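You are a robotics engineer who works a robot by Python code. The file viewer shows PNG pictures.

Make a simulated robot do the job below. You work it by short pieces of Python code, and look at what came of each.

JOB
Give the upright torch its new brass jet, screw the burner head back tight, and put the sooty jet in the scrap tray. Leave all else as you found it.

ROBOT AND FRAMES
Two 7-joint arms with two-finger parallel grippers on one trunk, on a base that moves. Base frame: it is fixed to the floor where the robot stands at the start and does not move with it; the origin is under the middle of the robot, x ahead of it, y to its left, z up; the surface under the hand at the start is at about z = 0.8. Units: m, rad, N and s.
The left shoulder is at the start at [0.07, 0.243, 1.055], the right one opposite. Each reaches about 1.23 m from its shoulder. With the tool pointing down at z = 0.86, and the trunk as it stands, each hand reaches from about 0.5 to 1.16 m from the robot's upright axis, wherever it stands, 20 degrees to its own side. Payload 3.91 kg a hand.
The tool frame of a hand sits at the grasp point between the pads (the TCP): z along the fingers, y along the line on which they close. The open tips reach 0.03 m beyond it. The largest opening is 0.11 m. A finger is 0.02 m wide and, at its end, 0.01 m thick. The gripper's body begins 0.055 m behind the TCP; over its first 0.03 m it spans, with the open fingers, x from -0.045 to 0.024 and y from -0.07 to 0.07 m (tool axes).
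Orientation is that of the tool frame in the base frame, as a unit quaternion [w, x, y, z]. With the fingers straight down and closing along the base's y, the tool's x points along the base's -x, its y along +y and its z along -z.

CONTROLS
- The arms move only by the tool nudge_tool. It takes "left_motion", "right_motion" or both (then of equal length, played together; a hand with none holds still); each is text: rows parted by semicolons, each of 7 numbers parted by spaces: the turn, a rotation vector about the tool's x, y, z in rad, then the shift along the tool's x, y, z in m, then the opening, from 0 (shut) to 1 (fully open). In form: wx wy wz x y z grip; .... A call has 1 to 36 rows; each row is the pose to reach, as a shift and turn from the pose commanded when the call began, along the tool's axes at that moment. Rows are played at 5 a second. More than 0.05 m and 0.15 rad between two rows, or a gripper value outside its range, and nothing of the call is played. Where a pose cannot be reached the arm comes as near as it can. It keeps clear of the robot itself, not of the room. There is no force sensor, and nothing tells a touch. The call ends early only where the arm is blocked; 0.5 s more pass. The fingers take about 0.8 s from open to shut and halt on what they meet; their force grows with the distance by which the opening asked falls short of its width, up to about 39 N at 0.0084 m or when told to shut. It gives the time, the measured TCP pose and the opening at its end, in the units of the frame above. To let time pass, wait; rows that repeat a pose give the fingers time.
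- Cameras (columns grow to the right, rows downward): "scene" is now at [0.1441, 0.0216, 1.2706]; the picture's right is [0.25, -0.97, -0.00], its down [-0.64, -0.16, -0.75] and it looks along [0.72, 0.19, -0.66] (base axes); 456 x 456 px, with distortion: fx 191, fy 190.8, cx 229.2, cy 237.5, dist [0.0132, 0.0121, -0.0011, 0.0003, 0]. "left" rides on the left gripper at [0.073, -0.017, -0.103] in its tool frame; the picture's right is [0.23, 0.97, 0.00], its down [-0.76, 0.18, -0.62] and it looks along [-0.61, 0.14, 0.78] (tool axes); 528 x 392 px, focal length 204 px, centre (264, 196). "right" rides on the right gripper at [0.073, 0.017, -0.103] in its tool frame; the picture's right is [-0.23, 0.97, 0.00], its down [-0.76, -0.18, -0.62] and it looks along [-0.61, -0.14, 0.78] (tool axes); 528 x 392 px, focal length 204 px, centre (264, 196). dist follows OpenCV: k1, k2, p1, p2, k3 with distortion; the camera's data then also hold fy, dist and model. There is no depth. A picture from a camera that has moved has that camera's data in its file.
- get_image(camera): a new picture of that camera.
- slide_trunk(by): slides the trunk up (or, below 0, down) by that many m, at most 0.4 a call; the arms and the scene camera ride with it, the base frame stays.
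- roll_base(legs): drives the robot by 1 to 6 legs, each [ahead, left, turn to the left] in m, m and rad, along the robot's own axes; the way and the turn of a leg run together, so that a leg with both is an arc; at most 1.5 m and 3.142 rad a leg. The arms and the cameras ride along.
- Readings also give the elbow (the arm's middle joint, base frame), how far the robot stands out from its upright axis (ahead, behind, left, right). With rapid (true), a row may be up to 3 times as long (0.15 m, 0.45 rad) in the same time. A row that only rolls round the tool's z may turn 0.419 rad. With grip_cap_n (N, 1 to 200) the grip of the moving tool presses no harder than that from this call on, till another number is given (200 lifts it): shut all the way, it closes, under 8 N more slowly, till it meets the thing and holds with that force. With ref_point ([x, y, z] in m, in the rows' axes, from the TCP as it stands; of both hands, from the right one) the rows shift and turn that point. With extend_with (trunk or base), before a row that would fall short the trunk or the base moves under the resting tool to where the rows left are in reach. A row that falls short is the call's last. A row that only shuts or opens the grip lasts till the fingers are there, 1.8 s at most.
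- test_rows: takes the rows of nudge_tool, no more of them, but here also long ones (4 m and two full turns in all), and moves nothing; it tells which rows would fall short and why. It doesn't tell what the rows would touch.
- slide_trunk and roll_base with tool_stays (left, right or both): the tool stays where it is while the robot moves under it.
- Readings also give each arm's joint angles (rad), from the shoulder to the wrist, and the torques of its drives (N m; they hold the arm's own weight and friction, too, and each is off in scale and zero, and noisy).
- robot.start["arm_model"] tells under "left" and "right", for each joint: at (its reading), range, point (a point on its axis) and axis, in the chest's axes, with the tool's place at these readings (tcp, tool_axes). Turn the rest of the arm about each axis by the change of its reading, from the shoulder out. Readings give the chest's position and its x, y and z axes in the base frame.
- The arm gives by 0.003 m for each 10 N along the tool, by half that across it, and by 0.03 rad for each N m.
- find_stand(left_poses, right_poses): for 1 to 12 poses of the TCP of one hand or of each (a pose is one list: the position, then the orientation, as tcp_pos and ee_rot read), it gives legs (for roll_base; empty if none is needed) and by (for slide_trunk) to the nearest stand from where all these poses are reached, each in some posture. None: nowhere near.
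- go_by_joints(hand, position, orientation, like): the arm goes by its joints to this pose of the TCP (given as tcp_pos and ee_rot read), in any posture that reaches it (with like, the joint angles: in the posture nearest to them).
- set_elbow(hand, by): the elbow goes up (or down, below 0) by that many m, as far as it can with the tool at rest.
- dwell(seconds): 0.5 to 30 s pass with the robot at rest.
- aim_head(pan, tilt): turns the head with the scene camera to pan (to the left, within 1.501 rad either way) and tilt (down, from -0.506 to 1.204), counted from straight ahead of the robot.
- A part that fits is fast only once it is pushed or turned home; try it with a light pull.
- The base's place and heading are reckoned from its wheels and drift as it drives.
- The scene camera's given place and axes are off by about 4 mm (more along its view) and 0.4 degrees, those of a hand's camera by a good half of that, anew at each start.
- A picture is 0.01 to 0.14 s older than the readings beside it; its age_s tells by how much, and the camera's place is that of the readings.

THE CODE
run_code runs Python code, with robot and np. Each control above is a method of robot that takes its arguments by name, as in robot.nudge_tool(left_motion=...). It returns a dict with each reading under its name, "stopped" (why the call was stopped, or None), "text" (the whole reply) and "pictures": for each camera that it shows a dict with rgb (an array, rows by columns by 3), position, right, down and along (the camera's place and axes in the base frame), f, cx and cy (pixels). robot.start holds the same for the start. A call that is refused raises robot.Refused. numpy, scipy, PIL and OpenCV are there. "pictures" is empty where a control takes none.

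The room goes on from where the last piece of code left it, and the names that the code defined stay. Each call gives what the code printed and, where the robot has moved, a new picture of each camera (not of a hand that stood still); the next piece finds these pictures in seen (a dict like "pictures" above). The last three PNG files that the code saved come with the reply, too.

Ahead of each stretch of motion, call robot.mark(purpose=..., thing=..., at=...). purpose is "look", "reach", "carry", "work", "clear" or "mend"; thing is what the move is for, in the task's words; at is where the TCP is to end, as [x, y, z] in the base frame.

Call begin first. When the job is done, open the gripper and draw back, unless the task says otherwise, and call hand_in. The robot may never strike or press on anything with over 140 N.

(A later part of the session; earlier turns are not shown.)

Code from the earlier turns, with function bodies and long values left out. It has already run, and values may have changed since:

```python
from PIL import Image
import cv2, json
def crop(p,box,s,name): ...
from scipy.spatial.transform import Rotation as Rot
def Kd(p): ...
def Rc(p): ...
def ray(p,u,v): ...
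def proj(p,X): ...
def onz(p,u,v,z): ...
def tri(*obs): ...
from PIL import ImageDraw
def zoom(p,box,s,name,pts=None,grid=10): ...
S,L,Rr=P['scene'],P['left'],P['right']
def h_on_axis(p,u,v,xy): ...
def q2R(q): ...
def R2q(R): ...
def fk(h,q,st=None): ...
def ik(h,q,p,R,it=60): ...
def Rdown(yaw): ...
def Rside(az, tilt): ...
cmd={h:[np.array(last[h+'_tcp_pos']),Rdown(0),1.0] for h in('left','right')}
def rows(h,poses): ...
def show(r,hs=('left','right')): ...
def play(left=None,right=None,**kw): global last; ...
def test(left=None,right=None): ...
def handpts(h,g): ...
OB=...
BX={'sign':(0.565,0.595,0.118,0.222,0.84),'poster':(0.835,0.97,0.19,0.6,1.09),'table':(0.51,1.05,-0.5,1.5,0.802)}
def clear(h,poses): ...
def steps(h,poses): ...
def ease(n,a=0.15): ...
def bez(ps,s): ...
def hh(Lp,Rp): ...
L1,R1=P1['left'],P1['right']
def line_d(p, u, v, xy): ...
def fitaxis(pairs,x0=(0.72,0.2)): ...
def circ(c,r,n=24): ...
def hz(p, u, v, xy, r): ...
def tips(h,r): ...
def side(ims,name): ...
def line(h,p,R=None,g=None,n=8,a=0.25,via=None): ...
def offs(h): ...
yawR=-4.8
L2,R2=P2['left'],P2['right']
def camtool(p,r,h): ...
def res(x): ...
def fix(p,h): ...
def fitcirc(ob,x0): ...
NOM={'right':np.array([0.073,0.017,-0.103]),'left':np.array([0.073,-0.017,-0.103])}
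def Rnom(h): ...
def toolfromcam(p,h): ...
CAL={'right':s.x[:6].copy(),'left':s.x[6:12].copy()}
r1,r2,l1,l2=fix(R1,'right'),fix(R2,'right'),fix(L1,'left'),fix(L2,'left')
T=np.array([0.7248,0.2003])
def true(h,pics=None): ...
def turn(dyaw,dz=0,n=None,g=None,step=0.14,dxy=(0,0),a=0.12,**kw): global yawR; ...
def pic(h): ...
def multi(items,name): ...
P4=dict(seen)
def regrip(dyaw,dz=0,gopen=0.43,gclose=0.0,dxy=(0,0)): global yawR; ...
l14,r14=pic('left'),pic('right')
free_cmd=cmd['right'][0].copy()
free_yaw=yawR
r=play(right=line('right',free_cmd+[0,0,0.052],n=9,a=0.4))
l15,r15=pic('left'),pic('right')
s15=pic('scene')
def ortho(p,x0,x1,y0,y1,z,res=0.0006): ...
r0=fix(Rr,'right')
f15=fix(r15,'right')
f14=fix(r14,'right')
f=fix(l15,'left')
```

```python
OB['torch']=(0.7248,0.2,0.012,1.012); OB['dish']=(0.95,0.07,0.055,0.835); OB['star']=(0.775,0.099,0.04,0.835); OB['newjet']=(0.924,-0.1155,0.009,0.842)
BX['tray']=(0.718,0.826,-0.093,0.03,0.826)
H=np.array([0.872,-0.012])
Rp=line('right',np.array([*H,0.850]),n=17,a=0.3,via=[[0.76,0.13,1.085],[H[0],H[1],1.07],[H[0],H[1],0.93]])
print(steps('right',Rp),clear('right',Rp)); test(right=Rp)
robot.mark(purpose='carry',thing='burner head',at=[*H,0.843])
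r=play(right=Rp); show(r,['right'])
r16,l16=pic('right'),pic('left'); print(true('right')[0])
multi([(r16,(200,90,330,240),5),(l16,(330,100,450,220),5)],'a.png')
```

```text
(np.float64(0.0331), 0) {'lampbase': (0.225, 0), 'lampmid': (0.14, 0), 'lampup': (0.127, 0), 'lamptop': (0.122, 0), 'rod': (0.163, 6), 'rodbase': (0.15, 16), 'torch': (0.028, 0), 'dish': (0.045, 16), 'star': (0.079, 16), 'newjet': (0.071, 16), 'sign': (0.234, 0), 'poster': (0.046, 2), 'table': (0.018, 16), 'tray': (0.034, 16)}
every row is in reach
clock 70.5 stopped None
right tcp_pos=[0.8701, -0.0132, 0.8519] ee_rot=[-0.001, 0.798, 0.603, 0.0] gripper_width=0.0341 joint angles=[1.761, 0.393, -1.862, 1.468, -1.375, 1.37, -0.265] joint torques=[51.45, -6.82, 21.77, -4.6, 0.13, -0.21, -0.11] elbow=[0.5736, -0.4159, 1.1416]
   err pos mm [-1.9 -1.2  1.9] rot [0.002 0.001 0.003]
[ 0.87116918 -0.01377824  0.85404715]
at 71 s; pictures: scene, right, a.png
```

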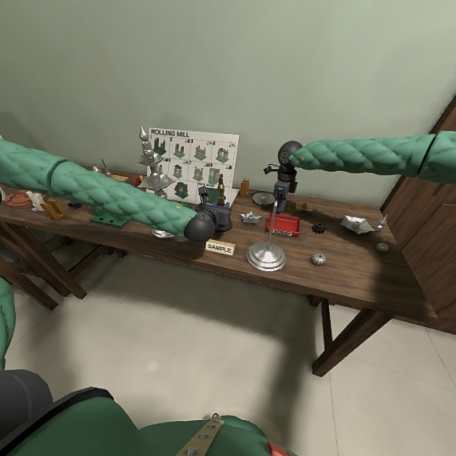

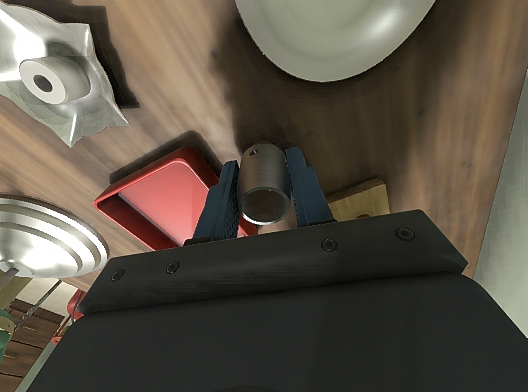

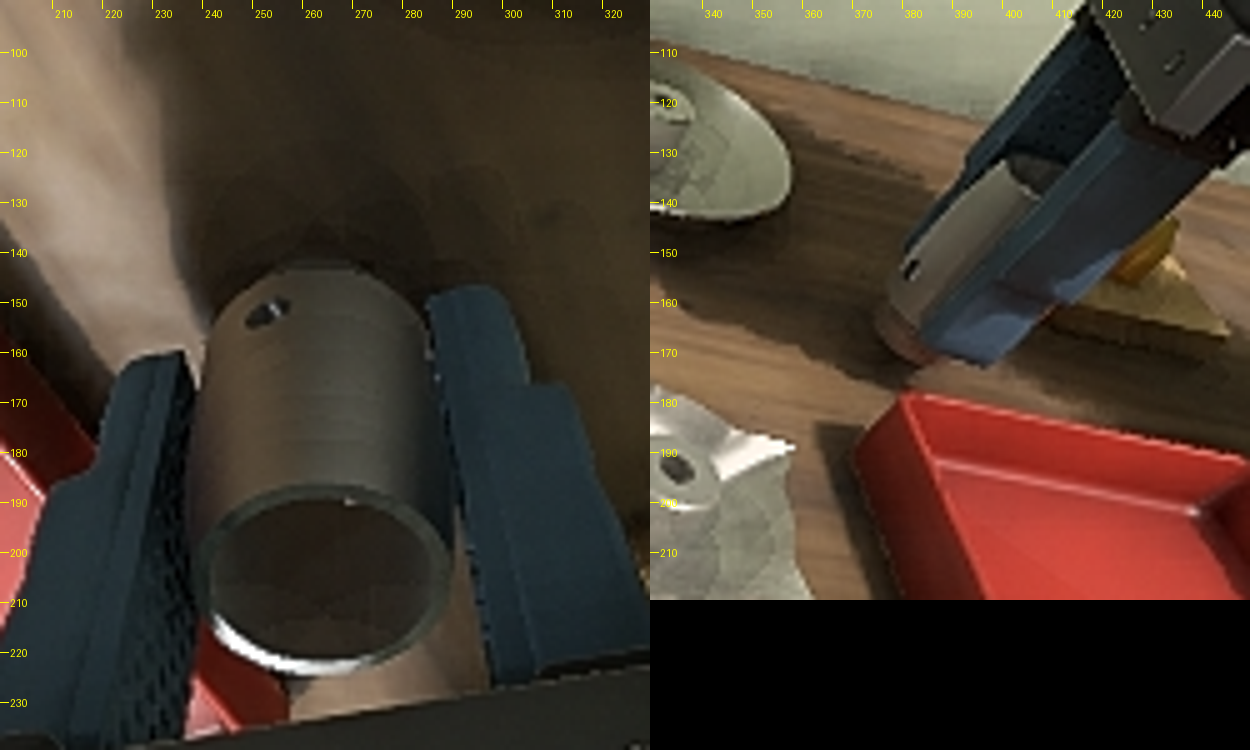

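```python
r=play(right=line('right',np.array([*H,0.8405]),n=4,a=0.4)); show(r,['right'])
r17,l17=pic('right'),pic('left'); print(true('right')[0])
f=fix(l16,'left'); hb=np.array([0.8708,-0.0133])
multi([(l16,(360,125,420,185),10,proj(f,circ([*hb,0.8093],0.013))),(l17,(360,125,420,185),10,proj(f,circ([*hb,0.801],0.013)))],'a.png')
```

```text
clock 71.5 stopped None
right tcp_pos=[0.87, -0.0124, 0.8448] ee_rot=[-0.001, 0.798, 0.603, 0.0] gripper_width=0.0341 joint angles=[1.752, 0.391, -1.866, 1.466, -1.382, 1.363, -0.264] joint torques=[49.86, -6.2, 20.82, -3.34, -0.36, -0.04, 0.07] elbow=[0.5801, -0.4166, 1.1368]
   err pos mm [-2.  -0.4  4.3] rot [0.002 0.001 0.003]
[ 0.87217652 -0.0128351   0.84371624]
at 72 s; pictures: scene, right, a.png
```

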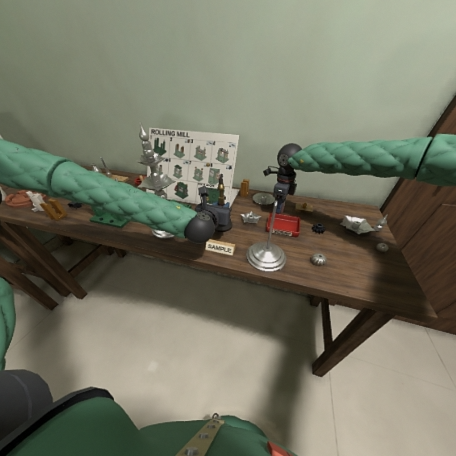

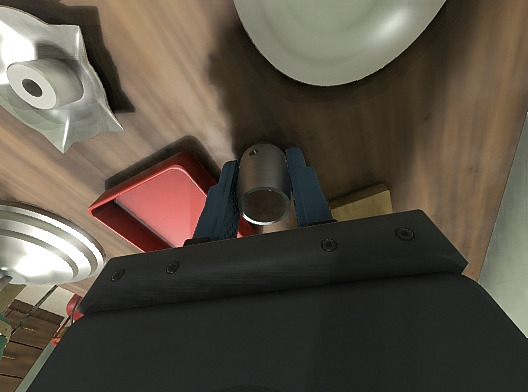

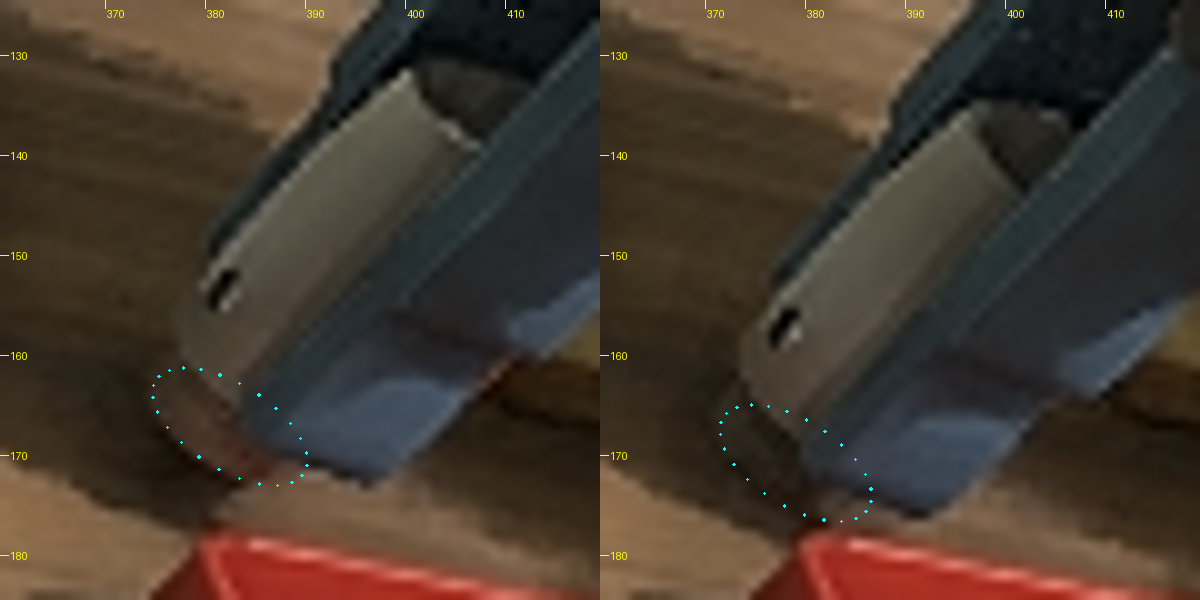

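```python
head_cmd=cmd['right'][0].copy(); head_yaw=yawR
robot.mark(purpose='clear',thing='burner head',at=[*H,0.90])
p0=cmd['right'][0]; R0=cmd['right'][1]
r=play(right=[(p0,R0,0.45)]); 
r18,l18=pic('right'),pic('left')
robot.mark(purpose='reach',thing='sooty jet',at=[0.725,0.2,1.06])
yawR=-1.6
tgt=np.array([0.7258,0.2006,1.058])
Rp=line('right',tgt,Rdown(yawR),n=17,a=0.3,via=[[H[0],H[1],0.95],[H[0],H[1],1.07],[0.76,0.13,1.085]])
Rp=[(p,R,0.45 if p[2]<0.93 else max(0.32,0.45-0.02*(i-4))) for i,(p,R,g) in enumerate(Rp)]
print(steps('right',Rp),clear('right',Rp),[p.round(3) for p,_,_ in Rp[:6]])
r=play(right=Rp); show(r,['right'])
r19,l19=pic('right'),pic('left'); print(true('right')[0])
multi([(r19,(220,100,310,190),8),(l19,(360,115,440,195),6)],'a.png')
```

```text
(np.float64(0.0327), 0.0187) {'lampbase': (0.209, 16), 'lampmid': (0.128, 16), 'lampup': (0.106, 16), 'lamptop': (0.1, 16), 'rod': (0.163, 11), 'rodbase': (0.15, 0), 'torch': (0.017, 16), 'dish': (0.037, 1), 'star': (0.069, 0), 'newjet': (0.07, 0), 'sign': (0.214, 16), 'poster': (0.037, 13), 'table': (0.017, 0), 'tray': (0.01, 0)} [array([ 0.872, -0.012,  0.849]), array([ 0.872, -0.012,  0.863]), array([ 0.872, -0.011,  0.884]), array([ 0.87 , -0.01 ,  0.912]), array([ 0.867, -0.006,  0.942]), array([0.861, 0.002, 0.971])]
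clock 76.0 stopped None
right tcp_pos=[0.7251, 0.2003, 1.0613] ee_rot=[0.002, 0.72, 0.694, -0.002] gripper_width=0.0351 joint angles=[1.969, 0.141, -1.688, 1.52, -1.182, 1.538, -0.187] joint torques=[46.57, -1.83, 20.96, -5.99, 0.42, -0.36, 0.07] elbow=[0.573, -0.2805, 1.2616]
   err pos mm [-0.7 -0.3  3.3] rot [-0.006  0.    -0.008]
[0.72616935 0.19947189 1.06008513]
at 76 s; pictures: scene, right, a.png
```

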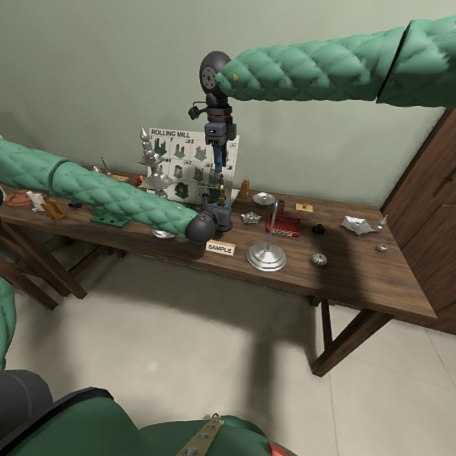

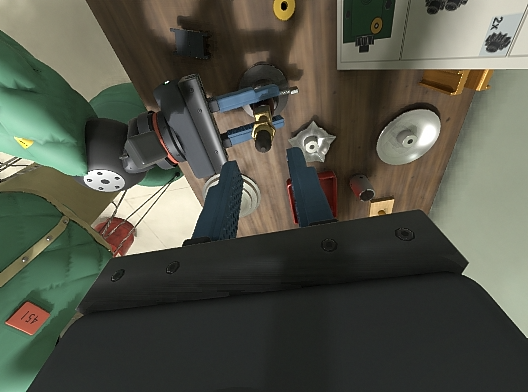

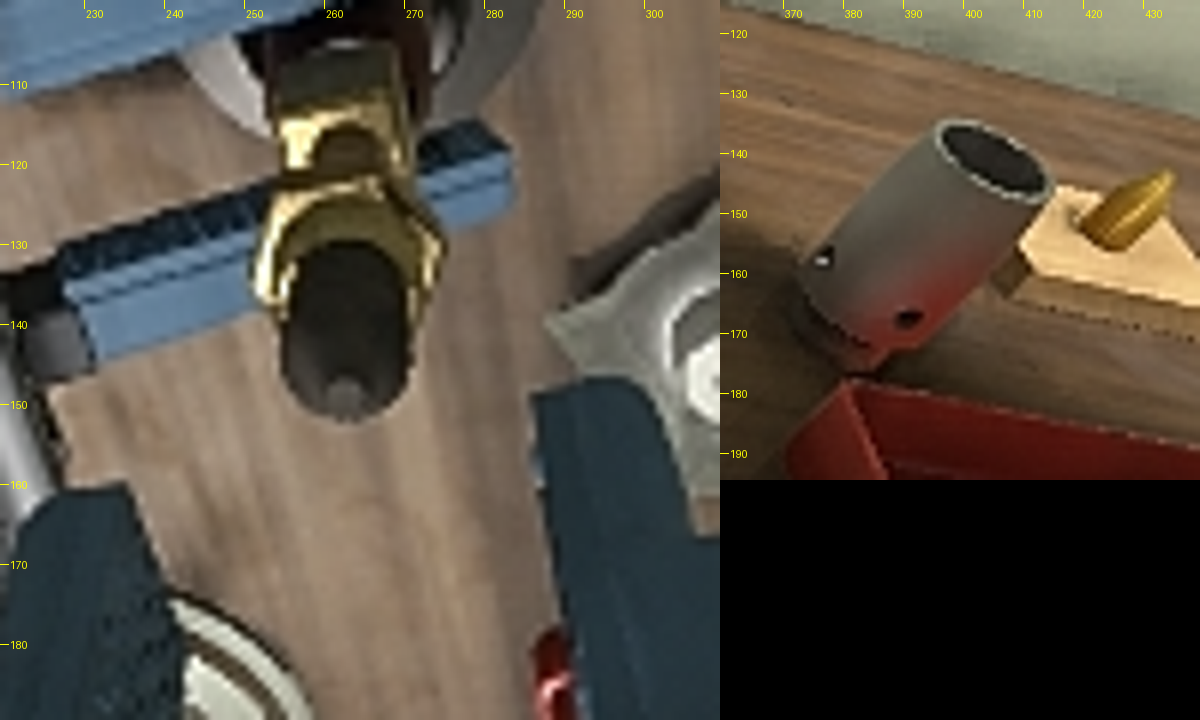

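```python
def toolcam(h):
    Rn=Rot.from_rotvec(CAL[h][3:]).as_matrix()@Rnom(h)
    return dict(position=NOM[h]+CAL[h][:3],right=Rn[:,0],down=Rn[:,1],along=Rn[:,2],f=204.4,cx=264.,cy=196.)
TC=toolcam('right')
zt=1.0605
print('tip',[onz(TC,262.7,149,zt-z).round(4) for z in(1.006,1.008,1.010)])
print('base near edge',onz(TC,263,129.3,zt-0.9797).round(4),'sides',onz(TC,254.6,143,zt-0.995).round(4),onz(TC,271.2,143,zt-0.995).round(4))
robot.mark(purpose='reach',thing='sooty jet',at=[0.725,0.2,1.014])
r=play(right=line('right',np.array([0.7258,0.2006,1.0118]),g=0.27,n=7,a=0.4)); show(r,['right'])
r20,l20=pic('right'),pic('left'); print(true('right')[0])
multi([(r20,(225,120,305,210),8),(l20,(260,0,370,100),5)],'a.png')
```

```text
tip [array([ 0.0016, -0.0001,  0.0545]), array([0.0025, 0.0001, 0.0525]), array([0.0035, 0.0004, 0.0505])]
base near edge [0.0082 0.0016 0.0808] sides [ 0.0036 -0.0069  0.0655] [0.0003 0.0071 0.0655]
clock 78.0 stopped None
right tcp_pos=[0.7254, 0.2003, 1.0142] ee_rot=[0.0, 0.716, 0.698, -0.003] gripper_width=0.0305 joint angles=[1.934, 0.141, -1.726, 1.55, -1.215, 1.484, -0.18] joint torques=[46.92, -3.51, 21.7, -6.72, 0.06, -0.15, 0.01] elbow=[0.5797, -0.2813, 1.2426]
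   err pos mm [-0.4 -0.3  2.4] rot [-0.004  0.004  0.004]
[0.72539984 0.19983463 1.01411523]
at 78 s; pictures: scene, right, a.png
```

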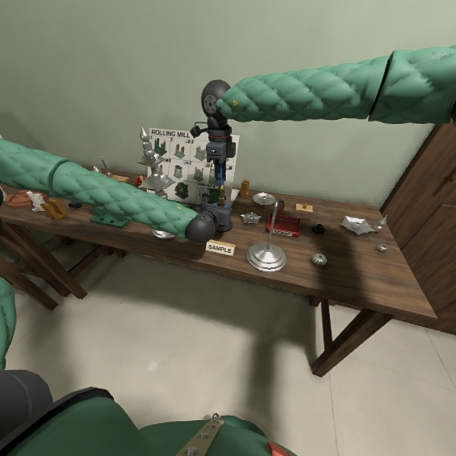

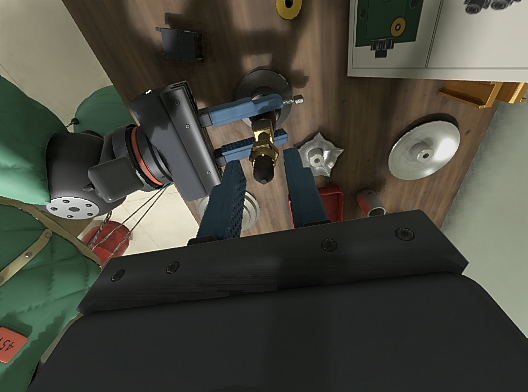

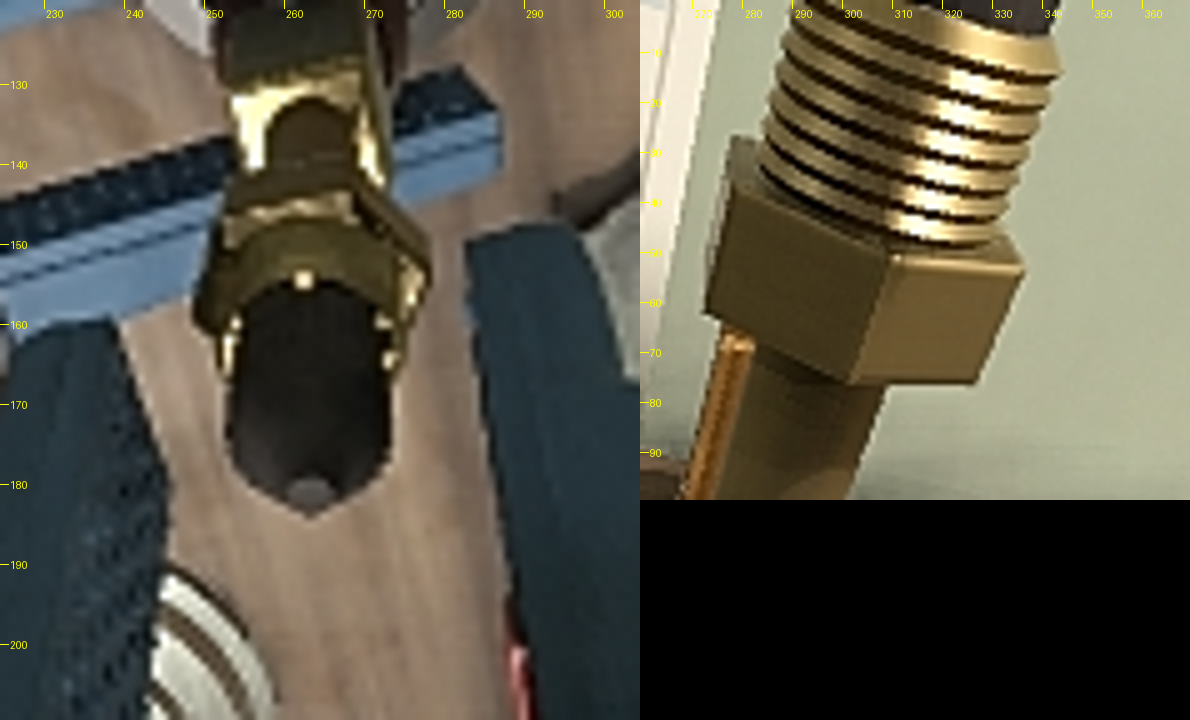

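```python
def shifted(dz,dx=0,dy=0):
    q=dict(TC); q['position']=TC['position']+[dx,dy,dz]; return q
print('tip in tool',tri((TC,263.3,181.3),(shifted(-0.0462),262.7,149)))
print('base edge in tool',tri((TC,263.5,154),(shifted(-0.0462),263,129.3)))
jet_cmd=cmd['right'][0].copy(); jet_yaw=yawR
p0=cmd['right'][0]; R0=cmd['right'][1]
r=play(right=[(p0,R0,0.0)]); show(r,['right'])
r21,l21=pic('right'),pic('left')
robot.mark(purpose='work',thing='sooty jet (pull out)',at=[0.725,0.2,1.02])
r=play(right=line('right',p0+[0,0,0.005],n=4,a=0)); show(r)
r22,l22=pic('right'),pic('left')
multi([(r21,(235,125,295,195),6),(r22,(235,125,295,195),6),(l22,(270,0,360,85),5)],'a.png')
```

```text
tip in tool (array([0.0033, 0.0006, 0.0045]), [0.0003, 0.0003])
base edge in tool (array([0.0115, 0.0027, 0.0252]), [0.0002, 0.0002])
clock 78.8 stopped None
right tcp_pos=[0.7252, 0.2001, 1.0146] ee_rot=[0.0, 0.717, 0.698, -0.004] gripper_width=0.0139 joint angles=[1.934, 0.141, -1.726, 1.548, -1.213, 1.487, -0.182] joint torques=[47.93, -0.65, 21.79, -5.75, -0.52, -0.71, 0.13] elbow=[0.5771, -0.2784, 1.2409]
   err pos mm [-0.6 -0.5  2.8] rot [-0.006  0.006  0.002]
clock 79.7 stopped None
left tcp_pos=[0.7173, 0.2014, 0.8943] ee_rot=[0.017, 0.781, -0.021, 0.624] gripper_width=0.0271 joint angles=[1.868, 0.922, -2.185, 2.358, -0.019, -1.297, -1.225] joint torques=[48.4, -7.35, 16.93, -0.87, -0.43, -2.43, -0.08] elbow=[0.4107, 0.655, 1.1355]
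   err pos mm [-0.4 -0.8  1. ] rot [-0.     0.003 -0.004]
right tcp_pos=[0.7252, 0.2, 1.0146] ee_rot=[0.0, 0.717, 0.697, -0.004] gripper_width=0.0139 joint angles=[1.934, 0.143, -1.724, 1.55, -1.213, 1.487, -0.182] joint torques=[54.17, 0.08, 26.3, -10.13, -0.48, -0.05, -0.06] elbow=[0.578, -0.2817, 1.241]
   err pos mm [-0.6 -0.6 -2.2] rot [-0.006  0.006  0.001]
at 80 s; pictures: scene, right, a.png
```

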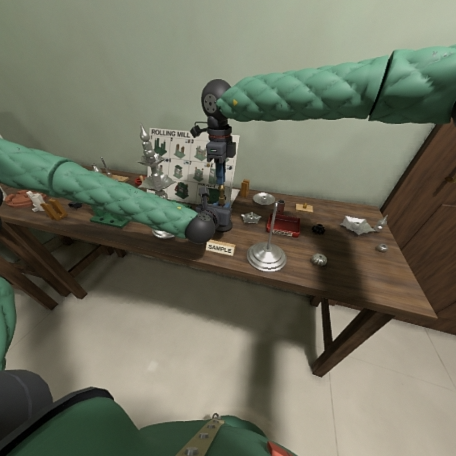

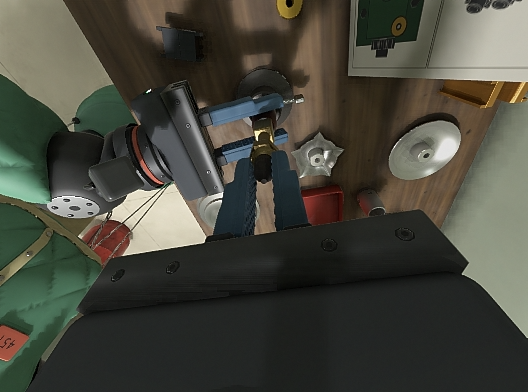

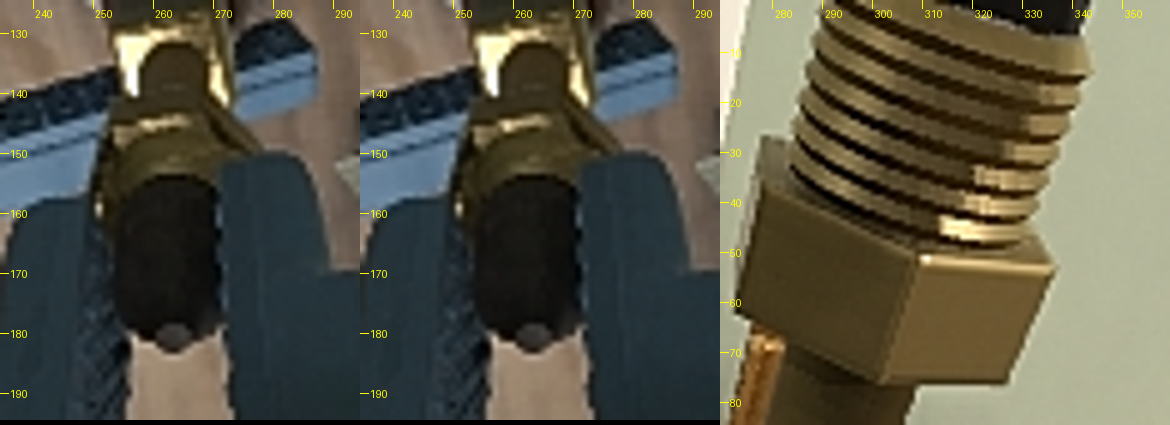

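```python
r=turn(0.45,0.002,n=5); show(r)
r23,l23=pic('right'),pic('left')
multi([(r22,(235,125,295,195),6),(r23,(235,125,295,195),6),(l23,(270,0,360,85),5)],'a.png')
```

```text
clock 81.1 stopped None
left tcp_pos=[0.7173, 0.2014, 0.8943] ee_rot=[0.017, 0.781, -0.021, 0.624] gripper_width=0.0271 joint angles=[1.868, 0.922, -2.185, 2.36, -0.019, -1.297, -1.225] joint torques=[49.83, -6.29, 17.03, -0.73, -0.74, -0.44, -0.27] elbow=[0.4107, 0.655, 1.1355]
   err pos mm [-0.4 -0.8  1. ] rot [-0.     0.003 -0.004]
right tcp_pos=[0.7255, 0.1998, 1.0169] ee_rot=[-0.003, 0.544, 0.839, -0.002] gripper_width=0.0139 joint angles=[1.895, 0.152, -1.674, 1.555, -1.253, 1.522, -0.611] joint torques=[58.54, 1.35, 30.82, -9.99, -0.42, -0.02, 0.01] elbow=[0.5831, -0.2871, 1.2245]
   err pos mm [-0.3 -0.8 -1.9] rot [-0.     0.007 -0.   ]
at 81 s; pictures: scene, right, a.png
```

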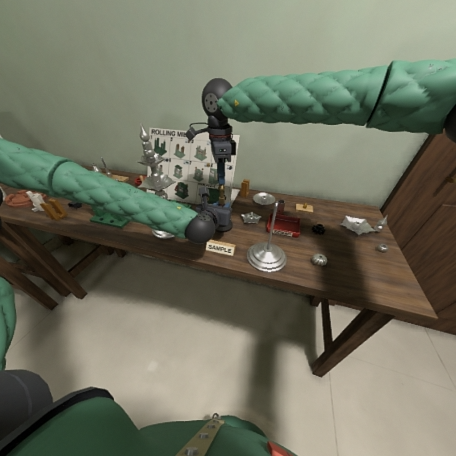

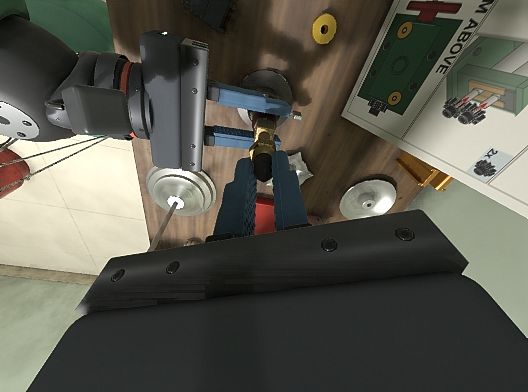

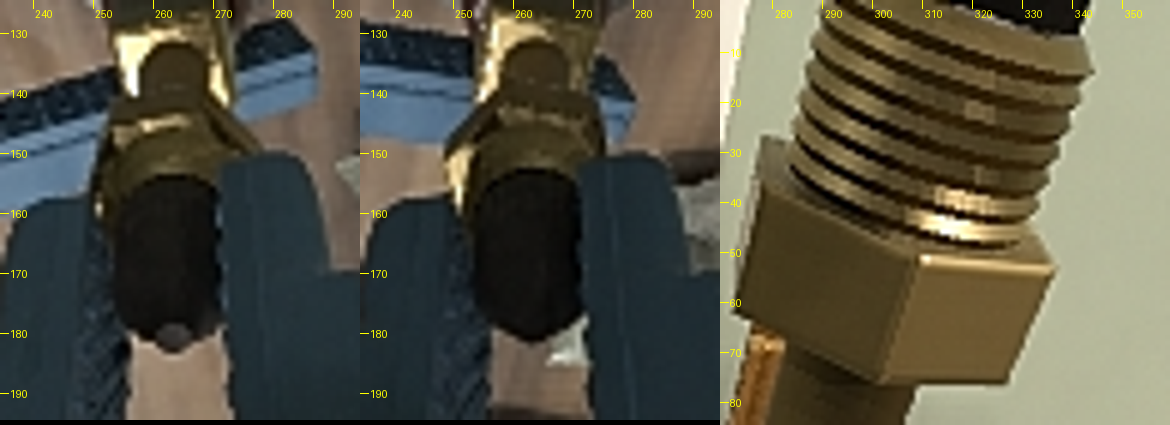

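```python
g=robot.get_image(camera='left'); print([k for k in g.keys()])
def avgpic(h,n=4):
    ps=[pic(h) for _ in range(n)]; q=dict(ps[0]); q['rgb']=np.mean([p['rgb'] for p in ps],0).round().astype(np.uint8); return q
def gam(p,g=0.5):
    q=dict(p); q['rgb']=(255*(p['rgb']/255.)**g).astype(np.uint8); return q
multi([(gam(l21),(295,0,350,25),7),(gam(l22),(295,0,350,25),7),(gam(l23),(295,0,350,25),7)],'a.png')
multi([(gam(r21),(245,125,285,195),10),(gam(r22),(245,125,285,195),10),(gam(r23),(245,125,285,195),10)],'b.png')
print([robot.get_image(camera='left').get('right_joint torques') for _ in range(3)])
```

```text
['stopped', 'text', 'taken', 'pictures']
[None, None, None]
at 81 s; pictures: a.png, b.png
```

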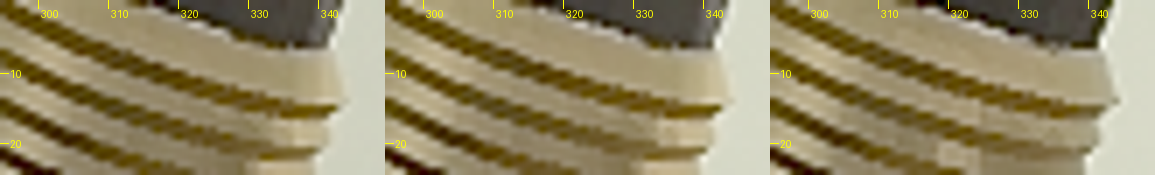

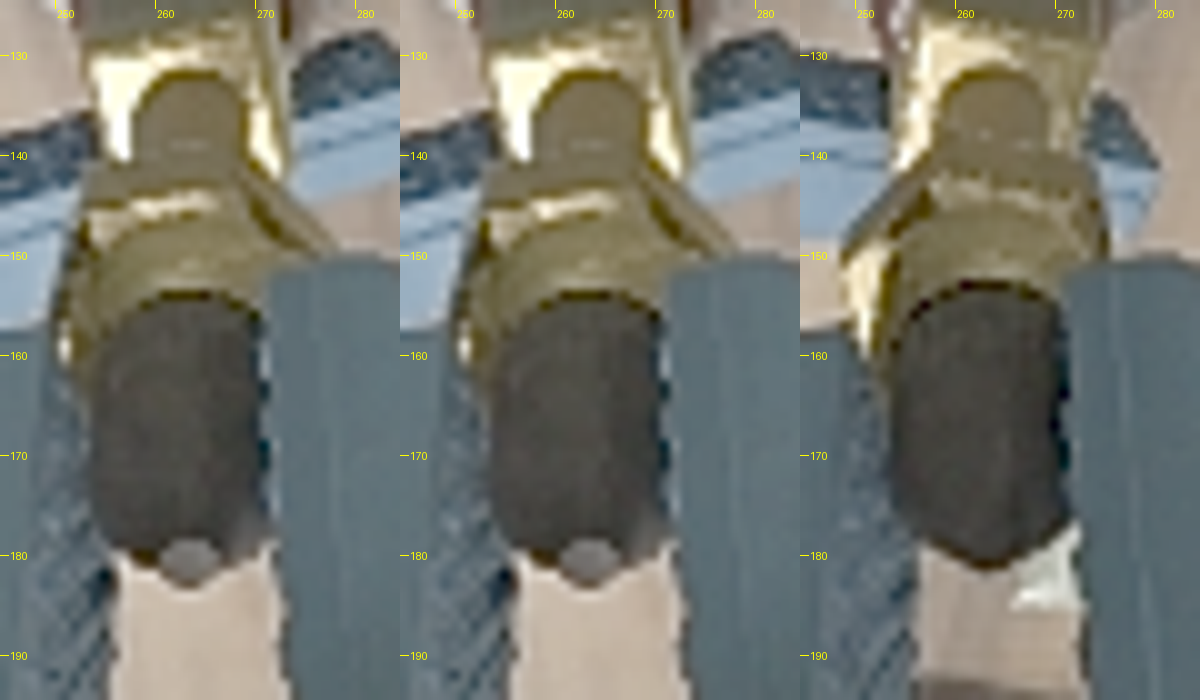

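```python
r=play(right=line('right',cmd['right'][0]+[0,0,0.004],n=4,a=0)); show(r)
r24,l24=pic('right'),pic('left')
multi([(gam(r23),(235,125,295,195),6),(gam(r24),(235,125,295,195),6),(l24,(270,0,360,85),5)],'a.png')
```

```text
clock 82.0 stopped None
left tcp_pos=[0.7173, 0.2014, 0.8943] ee_rot=[0.017, 0.781, -0.021, 0.624] gripper_width=0.0271 joint angles=[1.868, 0.922, -2.185, 2.36, -0.019, -1.299, -1.225] joint torques=[48.44, -4.22, 16.37, -2.46, -1.42, 0.99, 0.03] elbow=[0.4107, 0.655, 1.1355]
   err pos mm [-0.4 -0.8  1. ] rot [-0.     0.003 -0.004]
right tcp_pos=[0.7255, 0.1998, 1.0169] ee_rot=[-0.003, 0.543, 0.84, -0.001] gripper_width=0.0139 joint angles=[1.895, 0.152, -1.672, 1.557, -1.253, 1.522, -0.611] joint torques=[64.39, 2.68, 34.77, -9.28, 0.44, 0.71, 0.26] elbow=[0.5831, -0.2871, 1.2245]
   err pos mm [-0.3 -0.8 -5.9] rot [0.002 0.006 0.002]
at 82 s; pictures: scene, a.png
```

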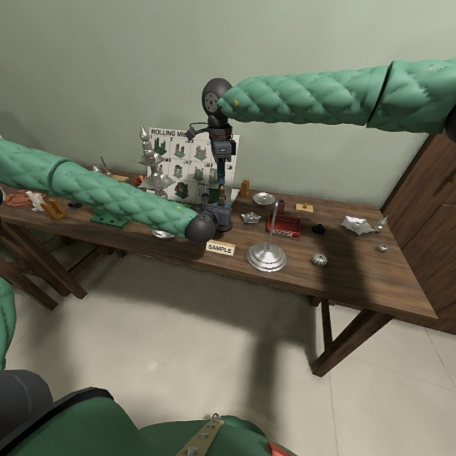

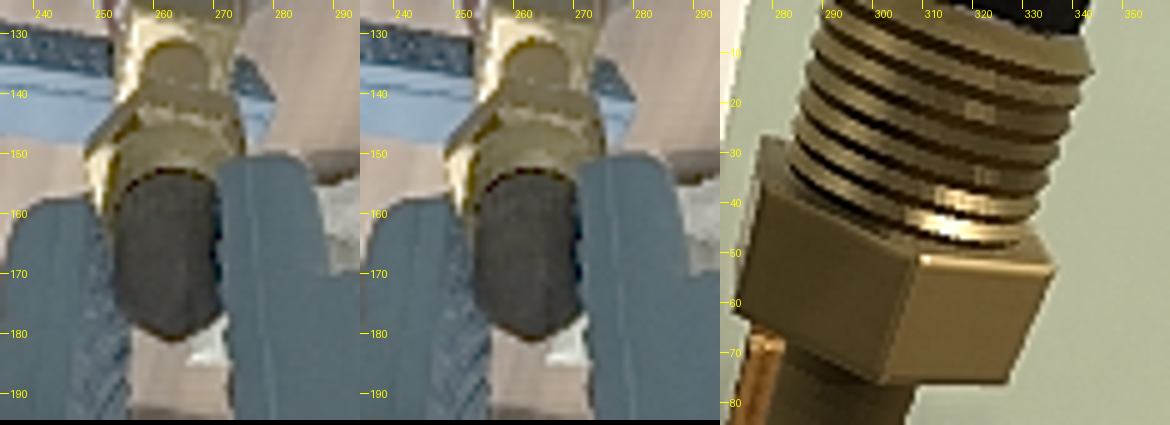

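```python
def edge(p,c0=320,c1=338,v1=11):
    im=p['rgb'].astype(float); y=im[:v1,c0:c1,0]+im[:v1,c0:c1,1]
    out=[]
    for c in range(y.shape[1]):
        col=y[:,c]; lo=col[0]; k=np.argmax(col>lo+40); 
        hi=col[min(k+2,v1-1)]
        out.append(np.clip((hi-col[:k+2])/(hi-lo),0,1).sum())
    return np.round(out,2)
for n,p in(('20',l20),('21',l21),('22',l22),('23',l23),('24',l24)):
    e=edge(p); print(n,e.mean().round(2),e)
def shift_est(a,b,box):
    A=cv2.cvtColor(a['rgb'],cv2.COLOR_RGB2GRAY).astype(np.float32)[box[1]:box[3],box[0]:box[2]]; B=cv2.cvtColor(b['rgb'],cv2.COLOR_RGB2GRAY).astype(np.float32)[box[1]:box[3],box[0]:box[2]]
    W=np.eye(2,3,dtype=np.float32); _,W=cv2.findTransformECC(A,B,W,cv2.MOTION_TRANSLATION,(3,100,1e-5),None,1); return W[:,2].round(2)
for p in(l22,l23,l24): print(shift_est(l21,p,(265,20,345,85)),shift_est(l21,p,(20,20,230,130)))
multi([(gam(l21),(305,0,350,15),12),(gam(l22),(305,0,350,15),12)],'a.png')
multi([(gam(l23),(305,0,350,15),12),(gam(l24),(305,0,350,15),12)],'b.png')
```

```text
20 5.26 [2.21 2.89 3.04 3.39 3.89 4.3  4.62 4.95 5.44 5.86 5.62 6.29 6.53 6.95
 7.   6.98 7.16 7.63]
21 5.1 [2.   2.71 3.07 3.   3.4  4.03 3.99 4.49 5.65 5.94 5.93 6.37 6.6  6.99
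 6.88 6.99 6.69 7.01]
22 4.86 [2.   2.71 3.07 3.   3.48 3.5  4.06 3.96 4.47 5.12 4.99 5.74 6.62 6.99
 6.92 7.21 6.69 6.99]
23 4.7 [2.04 2.   2.63 3.   3.   3.39 3.98 4.   4.5  5.12 5.18 5.4  6.17 6.75
 6.73 6.88 6.99 6.77]
24 4.79 [2.04 2.   2.55 3.   3.   3.63 3.98 3.98 4.63 5.42 5.53 5.93 6.32 6.81
 6.7  6.9  7.04 6.78]
[ 0.03 -0.  ] [-0.2  0. ]
[-0.06  0.  ] [-0.18  0.  ]
[-0.07  0.01] [-0.27 -0.  ]
at 82 s; pictures: a.png, b.png
```

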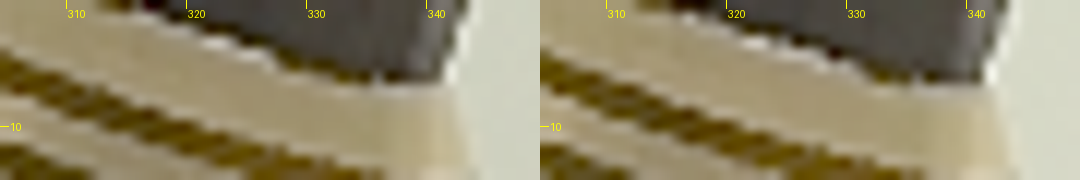

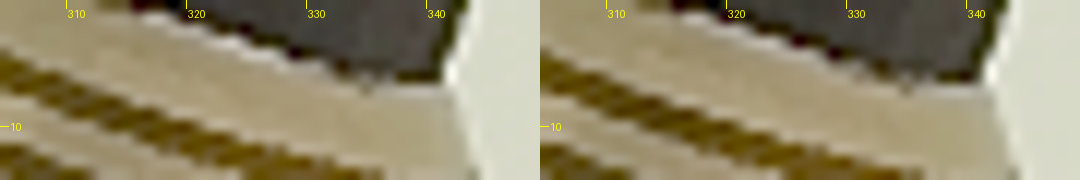

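```python
robot.mark(purpose='work',thing='sooty jet (unscrew)',at=[0.725,0.2,1.017])
p0=cmd['right'][0].copy(); n=16; ss=ease(n,0.15)
ps=[(p0-[0,0,0.004],Rdown(yawR),0),(p0-[0,0,0.0078],Rdown(yawR),0)]+[(p0+[0,0,-0.0078+0.0005*s],Rdown(yawR+2.05*s),0) for s in ss]
print(steps('right',ps))
r=play(right=ps); yawR+=2.05; show(r)
r25,l25=pic('right'),pic('left')
e=edge(l25); print(e.mean(),e)
multi([(gam(r24),(235,125,295,195),6),(gam(r25),(235,125,295,195),6),(l25,(270,0,360,85),5)],'a.png')
multi([(gam(l24),(305,0,350,15),12),(gam(l25),(305,0,350,15),12)],'b.png')
```

```text
(np.float64(0.004), 0.1437)
clock 85.9 stopped None
left tcp_pos=[0.7173, 0.2014, 0.8943] ee_rot=[0.017, 0.781, -0.021, 0.624] gripper_width=0.0271 joint angles=[1.868, 0.922, -2.183, 2.358, -0.017, -1.295, -1.225] joint torques=[48.25, -7.55, 16.52, -0.84, -0.32, -2.4, -0.12] elbow=[0.4106, 0.654, 1.1376]
   err pos mm [-0.4 -0.8  1. ] rot [-0.     0.003 -0.004]
right tcp_pos=[0.7254, 0.1995, 1.0173] ee_rot=[-0.003, -0.435, 0.9, -0.001] gripper_width=0.0138 joint angles=[1.777, 0.152, -1.525, 1.552, -1.374, 1.651, -2.632] joint torques=[51.67, -0.83, 24.04, -4.48, -0.66, -0.07, 0.32] elbow=[0.5958, -0.2893, 1.1673]
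   err pos mm [-0.4 -1.1  1.8] rot [-0.004  0.005  0.   ]
3.6399999999999997 [1.76 1.83 1.08 3.19 3.17 2.45 2.   4.32 3.46 3.   5.31 4.26 4.3  4.2
 5.87 5.24 5.08 5.  ]
at 86 s; pictures: scene, right, a.png, b.png
```

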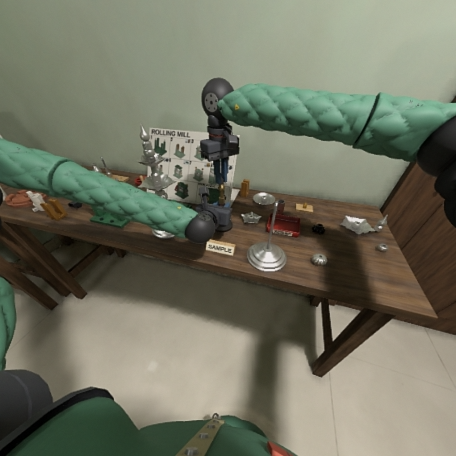

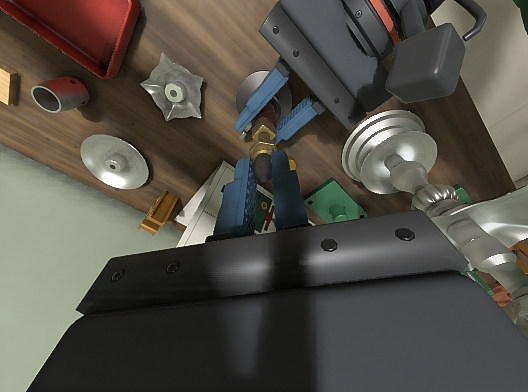

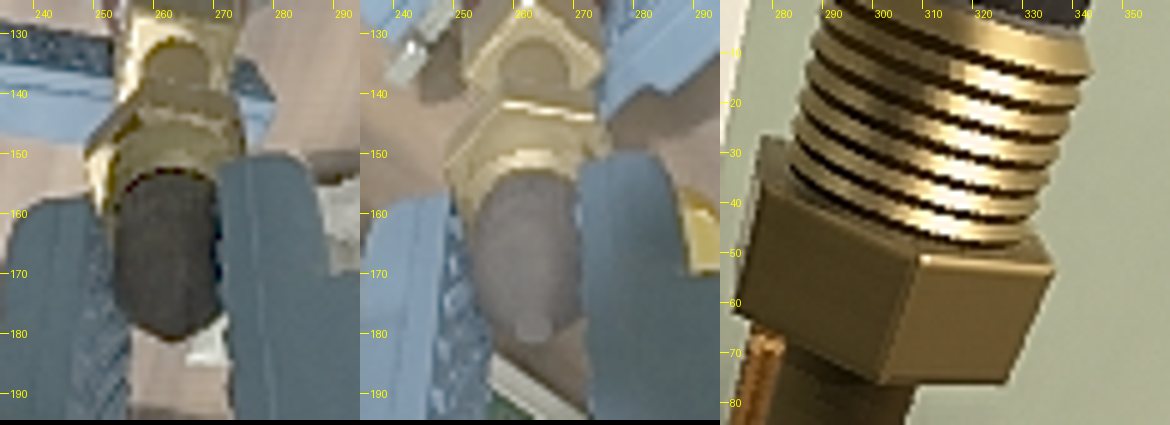

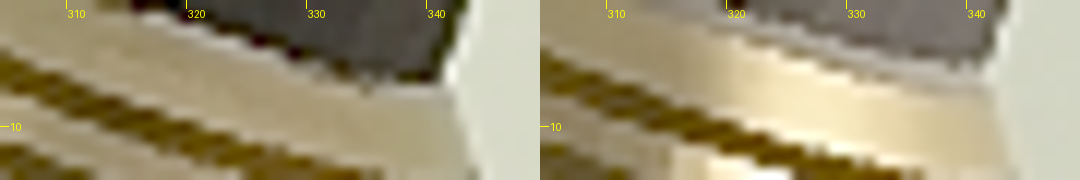

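```python
r=regrip(-5.65,dz=-0.003,gopen=0.25); show(r,['right'])
r26,l26=pic('right'),pic('left')
r=turn(2.9,0.0022); show(r,['right'])
r27,l27=pic('right'),pic('left')
multi([(gam(r26),(235,125,295,195),6),(gam(r27),(235,125,295,195),6),(l27,(270,0,360,85),5)],'a.png')
multi([(gam(l26),(305,0,350,15),12),(gam(l27),(305,0,350,15),12)],'b.png')
```

```text
clock 90.2 stopped None
right tcp_pos=[0.7254, 0.1995, 1.0164] ee_rot=[0.001, -0.693, 0.721, 0.001] gripper_width=0.0138 joint angles=[2.257, 0.026, -2.133, 1.555, -0.813, 1.164, 2.775] joint torques=[44.49, 3.22, 17.93, -11.65, 0.24, -0.1, 0.09] elbow=[0.5001, -0.2259, 1.385]
   err pos mm [-0.4 -1.1  3.9] rot [ 0.003 -0.    -0.002]
clock 95.4 stopped None
right tcp_pos=[0.7256, 0.1998, 1.0169] ee_rot=[-0.001, 0.799, 0.601, -0.002] gripper_width=0.0139 joint angles=[1.943, 0.143, -1.733, 1.552, -1.206, 1.475, 0.07] joint torques=[50.01, -1.23, 23.01, -8.16, -0.69, -0.49, 0.16] elbow=[0.5761, -0.2847, 1.2466]
   err pos mm [-0.2 -0.8  2.2] rot [-0.001  0.004 -0.002]
at 95 s; pictures: scene, right, a.png, b.png
```

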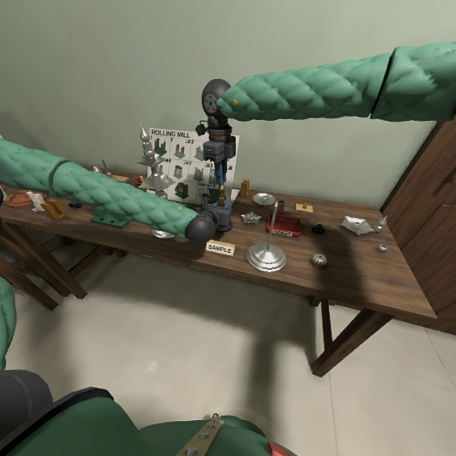

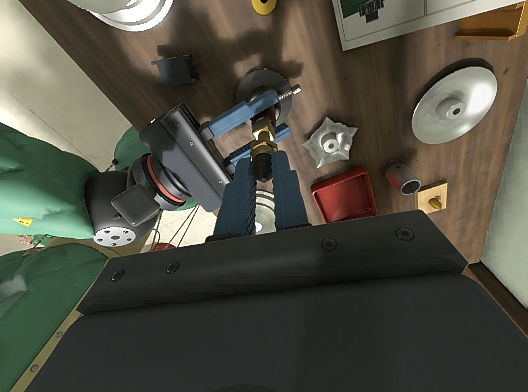

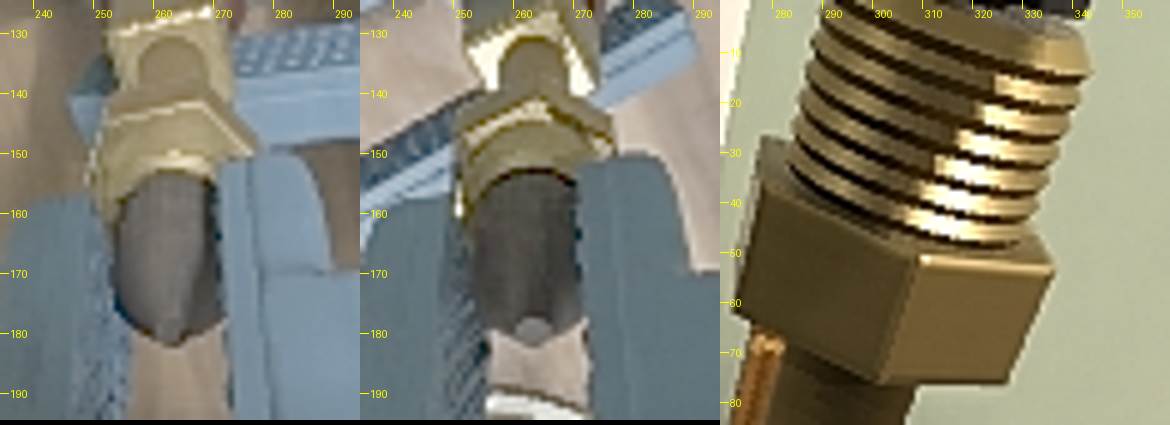

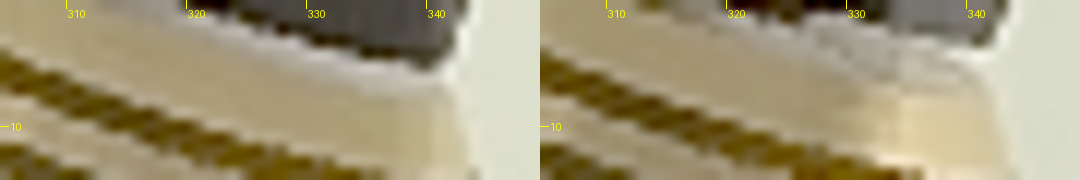

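```python
r=turn(2.9,0.0016); show(r,['right'])
r28,l28=pic('right'),pic('left')
multi([(gam(r27),(235,125,295,195),6),(gam(r28),(235,125,295,195),6),(l28,(270,0,360,85),5)],'a.png')
multi([(gam(l27),(305,0,350,15),12),(gam(l28),(305,0,350,15),12)],'b.png')
```

```text
clock 100.5 stopped None
right tcp_pos=[0.724, 0.2001, 1.0142] ee_rot=[-0.001, -0.502, 0.865, -0.003] gripper_width=0.0139 joint angles=[1.772, 0.152, -1.515, 1.553, -1.384, 1.658, -2.779] joint torques=[53.4, -4.33, 25.73, -5.45, -0.22, -0.49, 0.33] elbow=[0.5991, -0.2913, 1.1643]
   err pos mm [-1.8 -0.5 -2.1] rot [-0.006 -0.001  0.002]
at 100 s; pictures: scene, right, a.png, b.png
```

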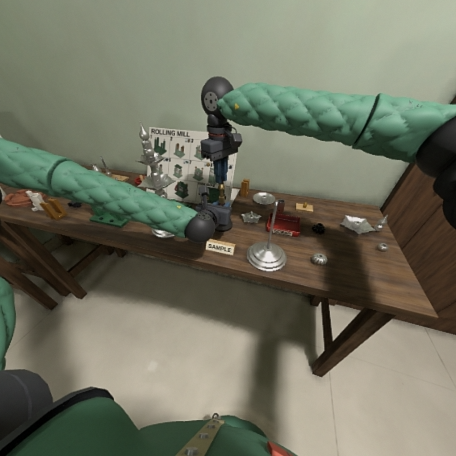

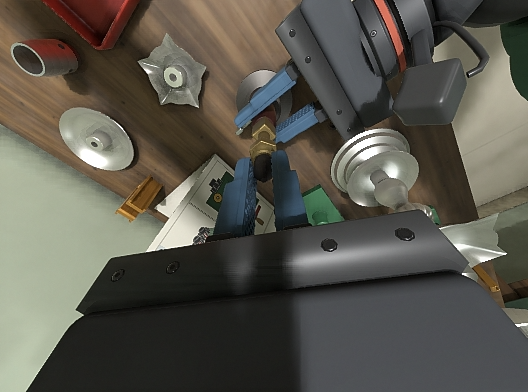

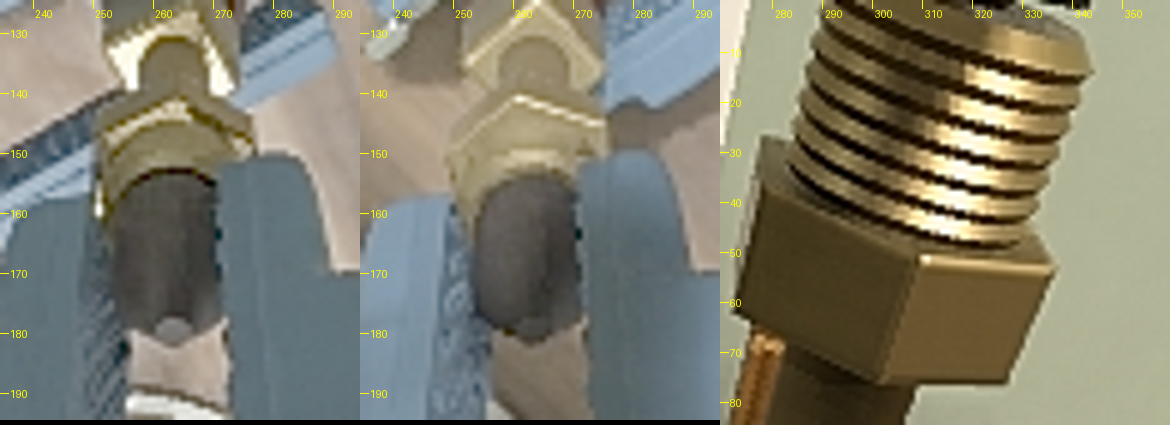

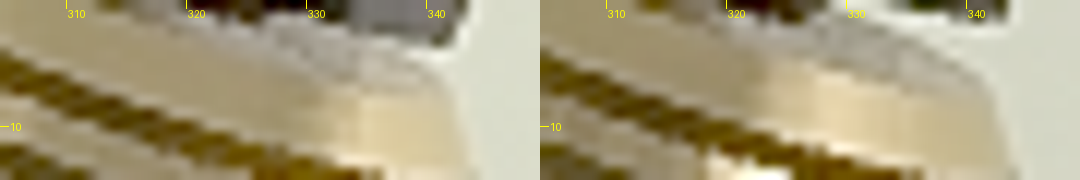

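```python
r=regrip(-5.8,dz=-0.0033,gopen=0.25); show(r,['right'])
r29,l29=pic('right'),pic('left')
r=turn(2.9,0.0035); show(r,['right'])
r30,l30=pic('right'),pic('left')
multi([(gam(r27),(235,120,295,195),6),(gam(r30),(235,120,295,195),6),(l30,(270,0,360,85),5)],'a.png')
multi([(gam(l29),(305,0,350,15),12),(gam(l30),(305,0,350,15),12)],'b.png')
```

```text
clock 104.9 stopped None
right tcp_pos=[0.7247, 0.2001, 1.0154] ee_rot=[-0.003, -0.693, 0.721, 0.0] gripper_width=0.0139 joint angles=[2.239, 0.035, -2.108, 1.552, -0.836, 1.189, 2.787] joint torques=[43.06, 4.0, 16.33, -11.93, -0.12, -0.08, -0.1] elbow=[0.5067, -0.2304, 1.3731]
   err pos mm [-1.1 -0.5  2.4] rot [-0.004  0.004 -0.002]
clock 110.0 stopped None
right tcp_pos=[0.7246, 0.2, 1.0148] ee_rot=[0.002, 0.798, 0.602, 0.001] gripper_width=0.0139 joint angles=[1.941, 0.145, -1.724, 1.557, -1.218, 1.482, 0.079] joint torques=[52.85, -0.25, 24.94, -5.07, 0.63, 0.41, 0.24] elbow=[0.5754, -0.2829, 1.2455]
   err pos mm [-1.2 -0.6 -1.7] rot [-0.002 -0.004  0.001]
at 110 s; pictures: scene, right, a.png, b.png
```

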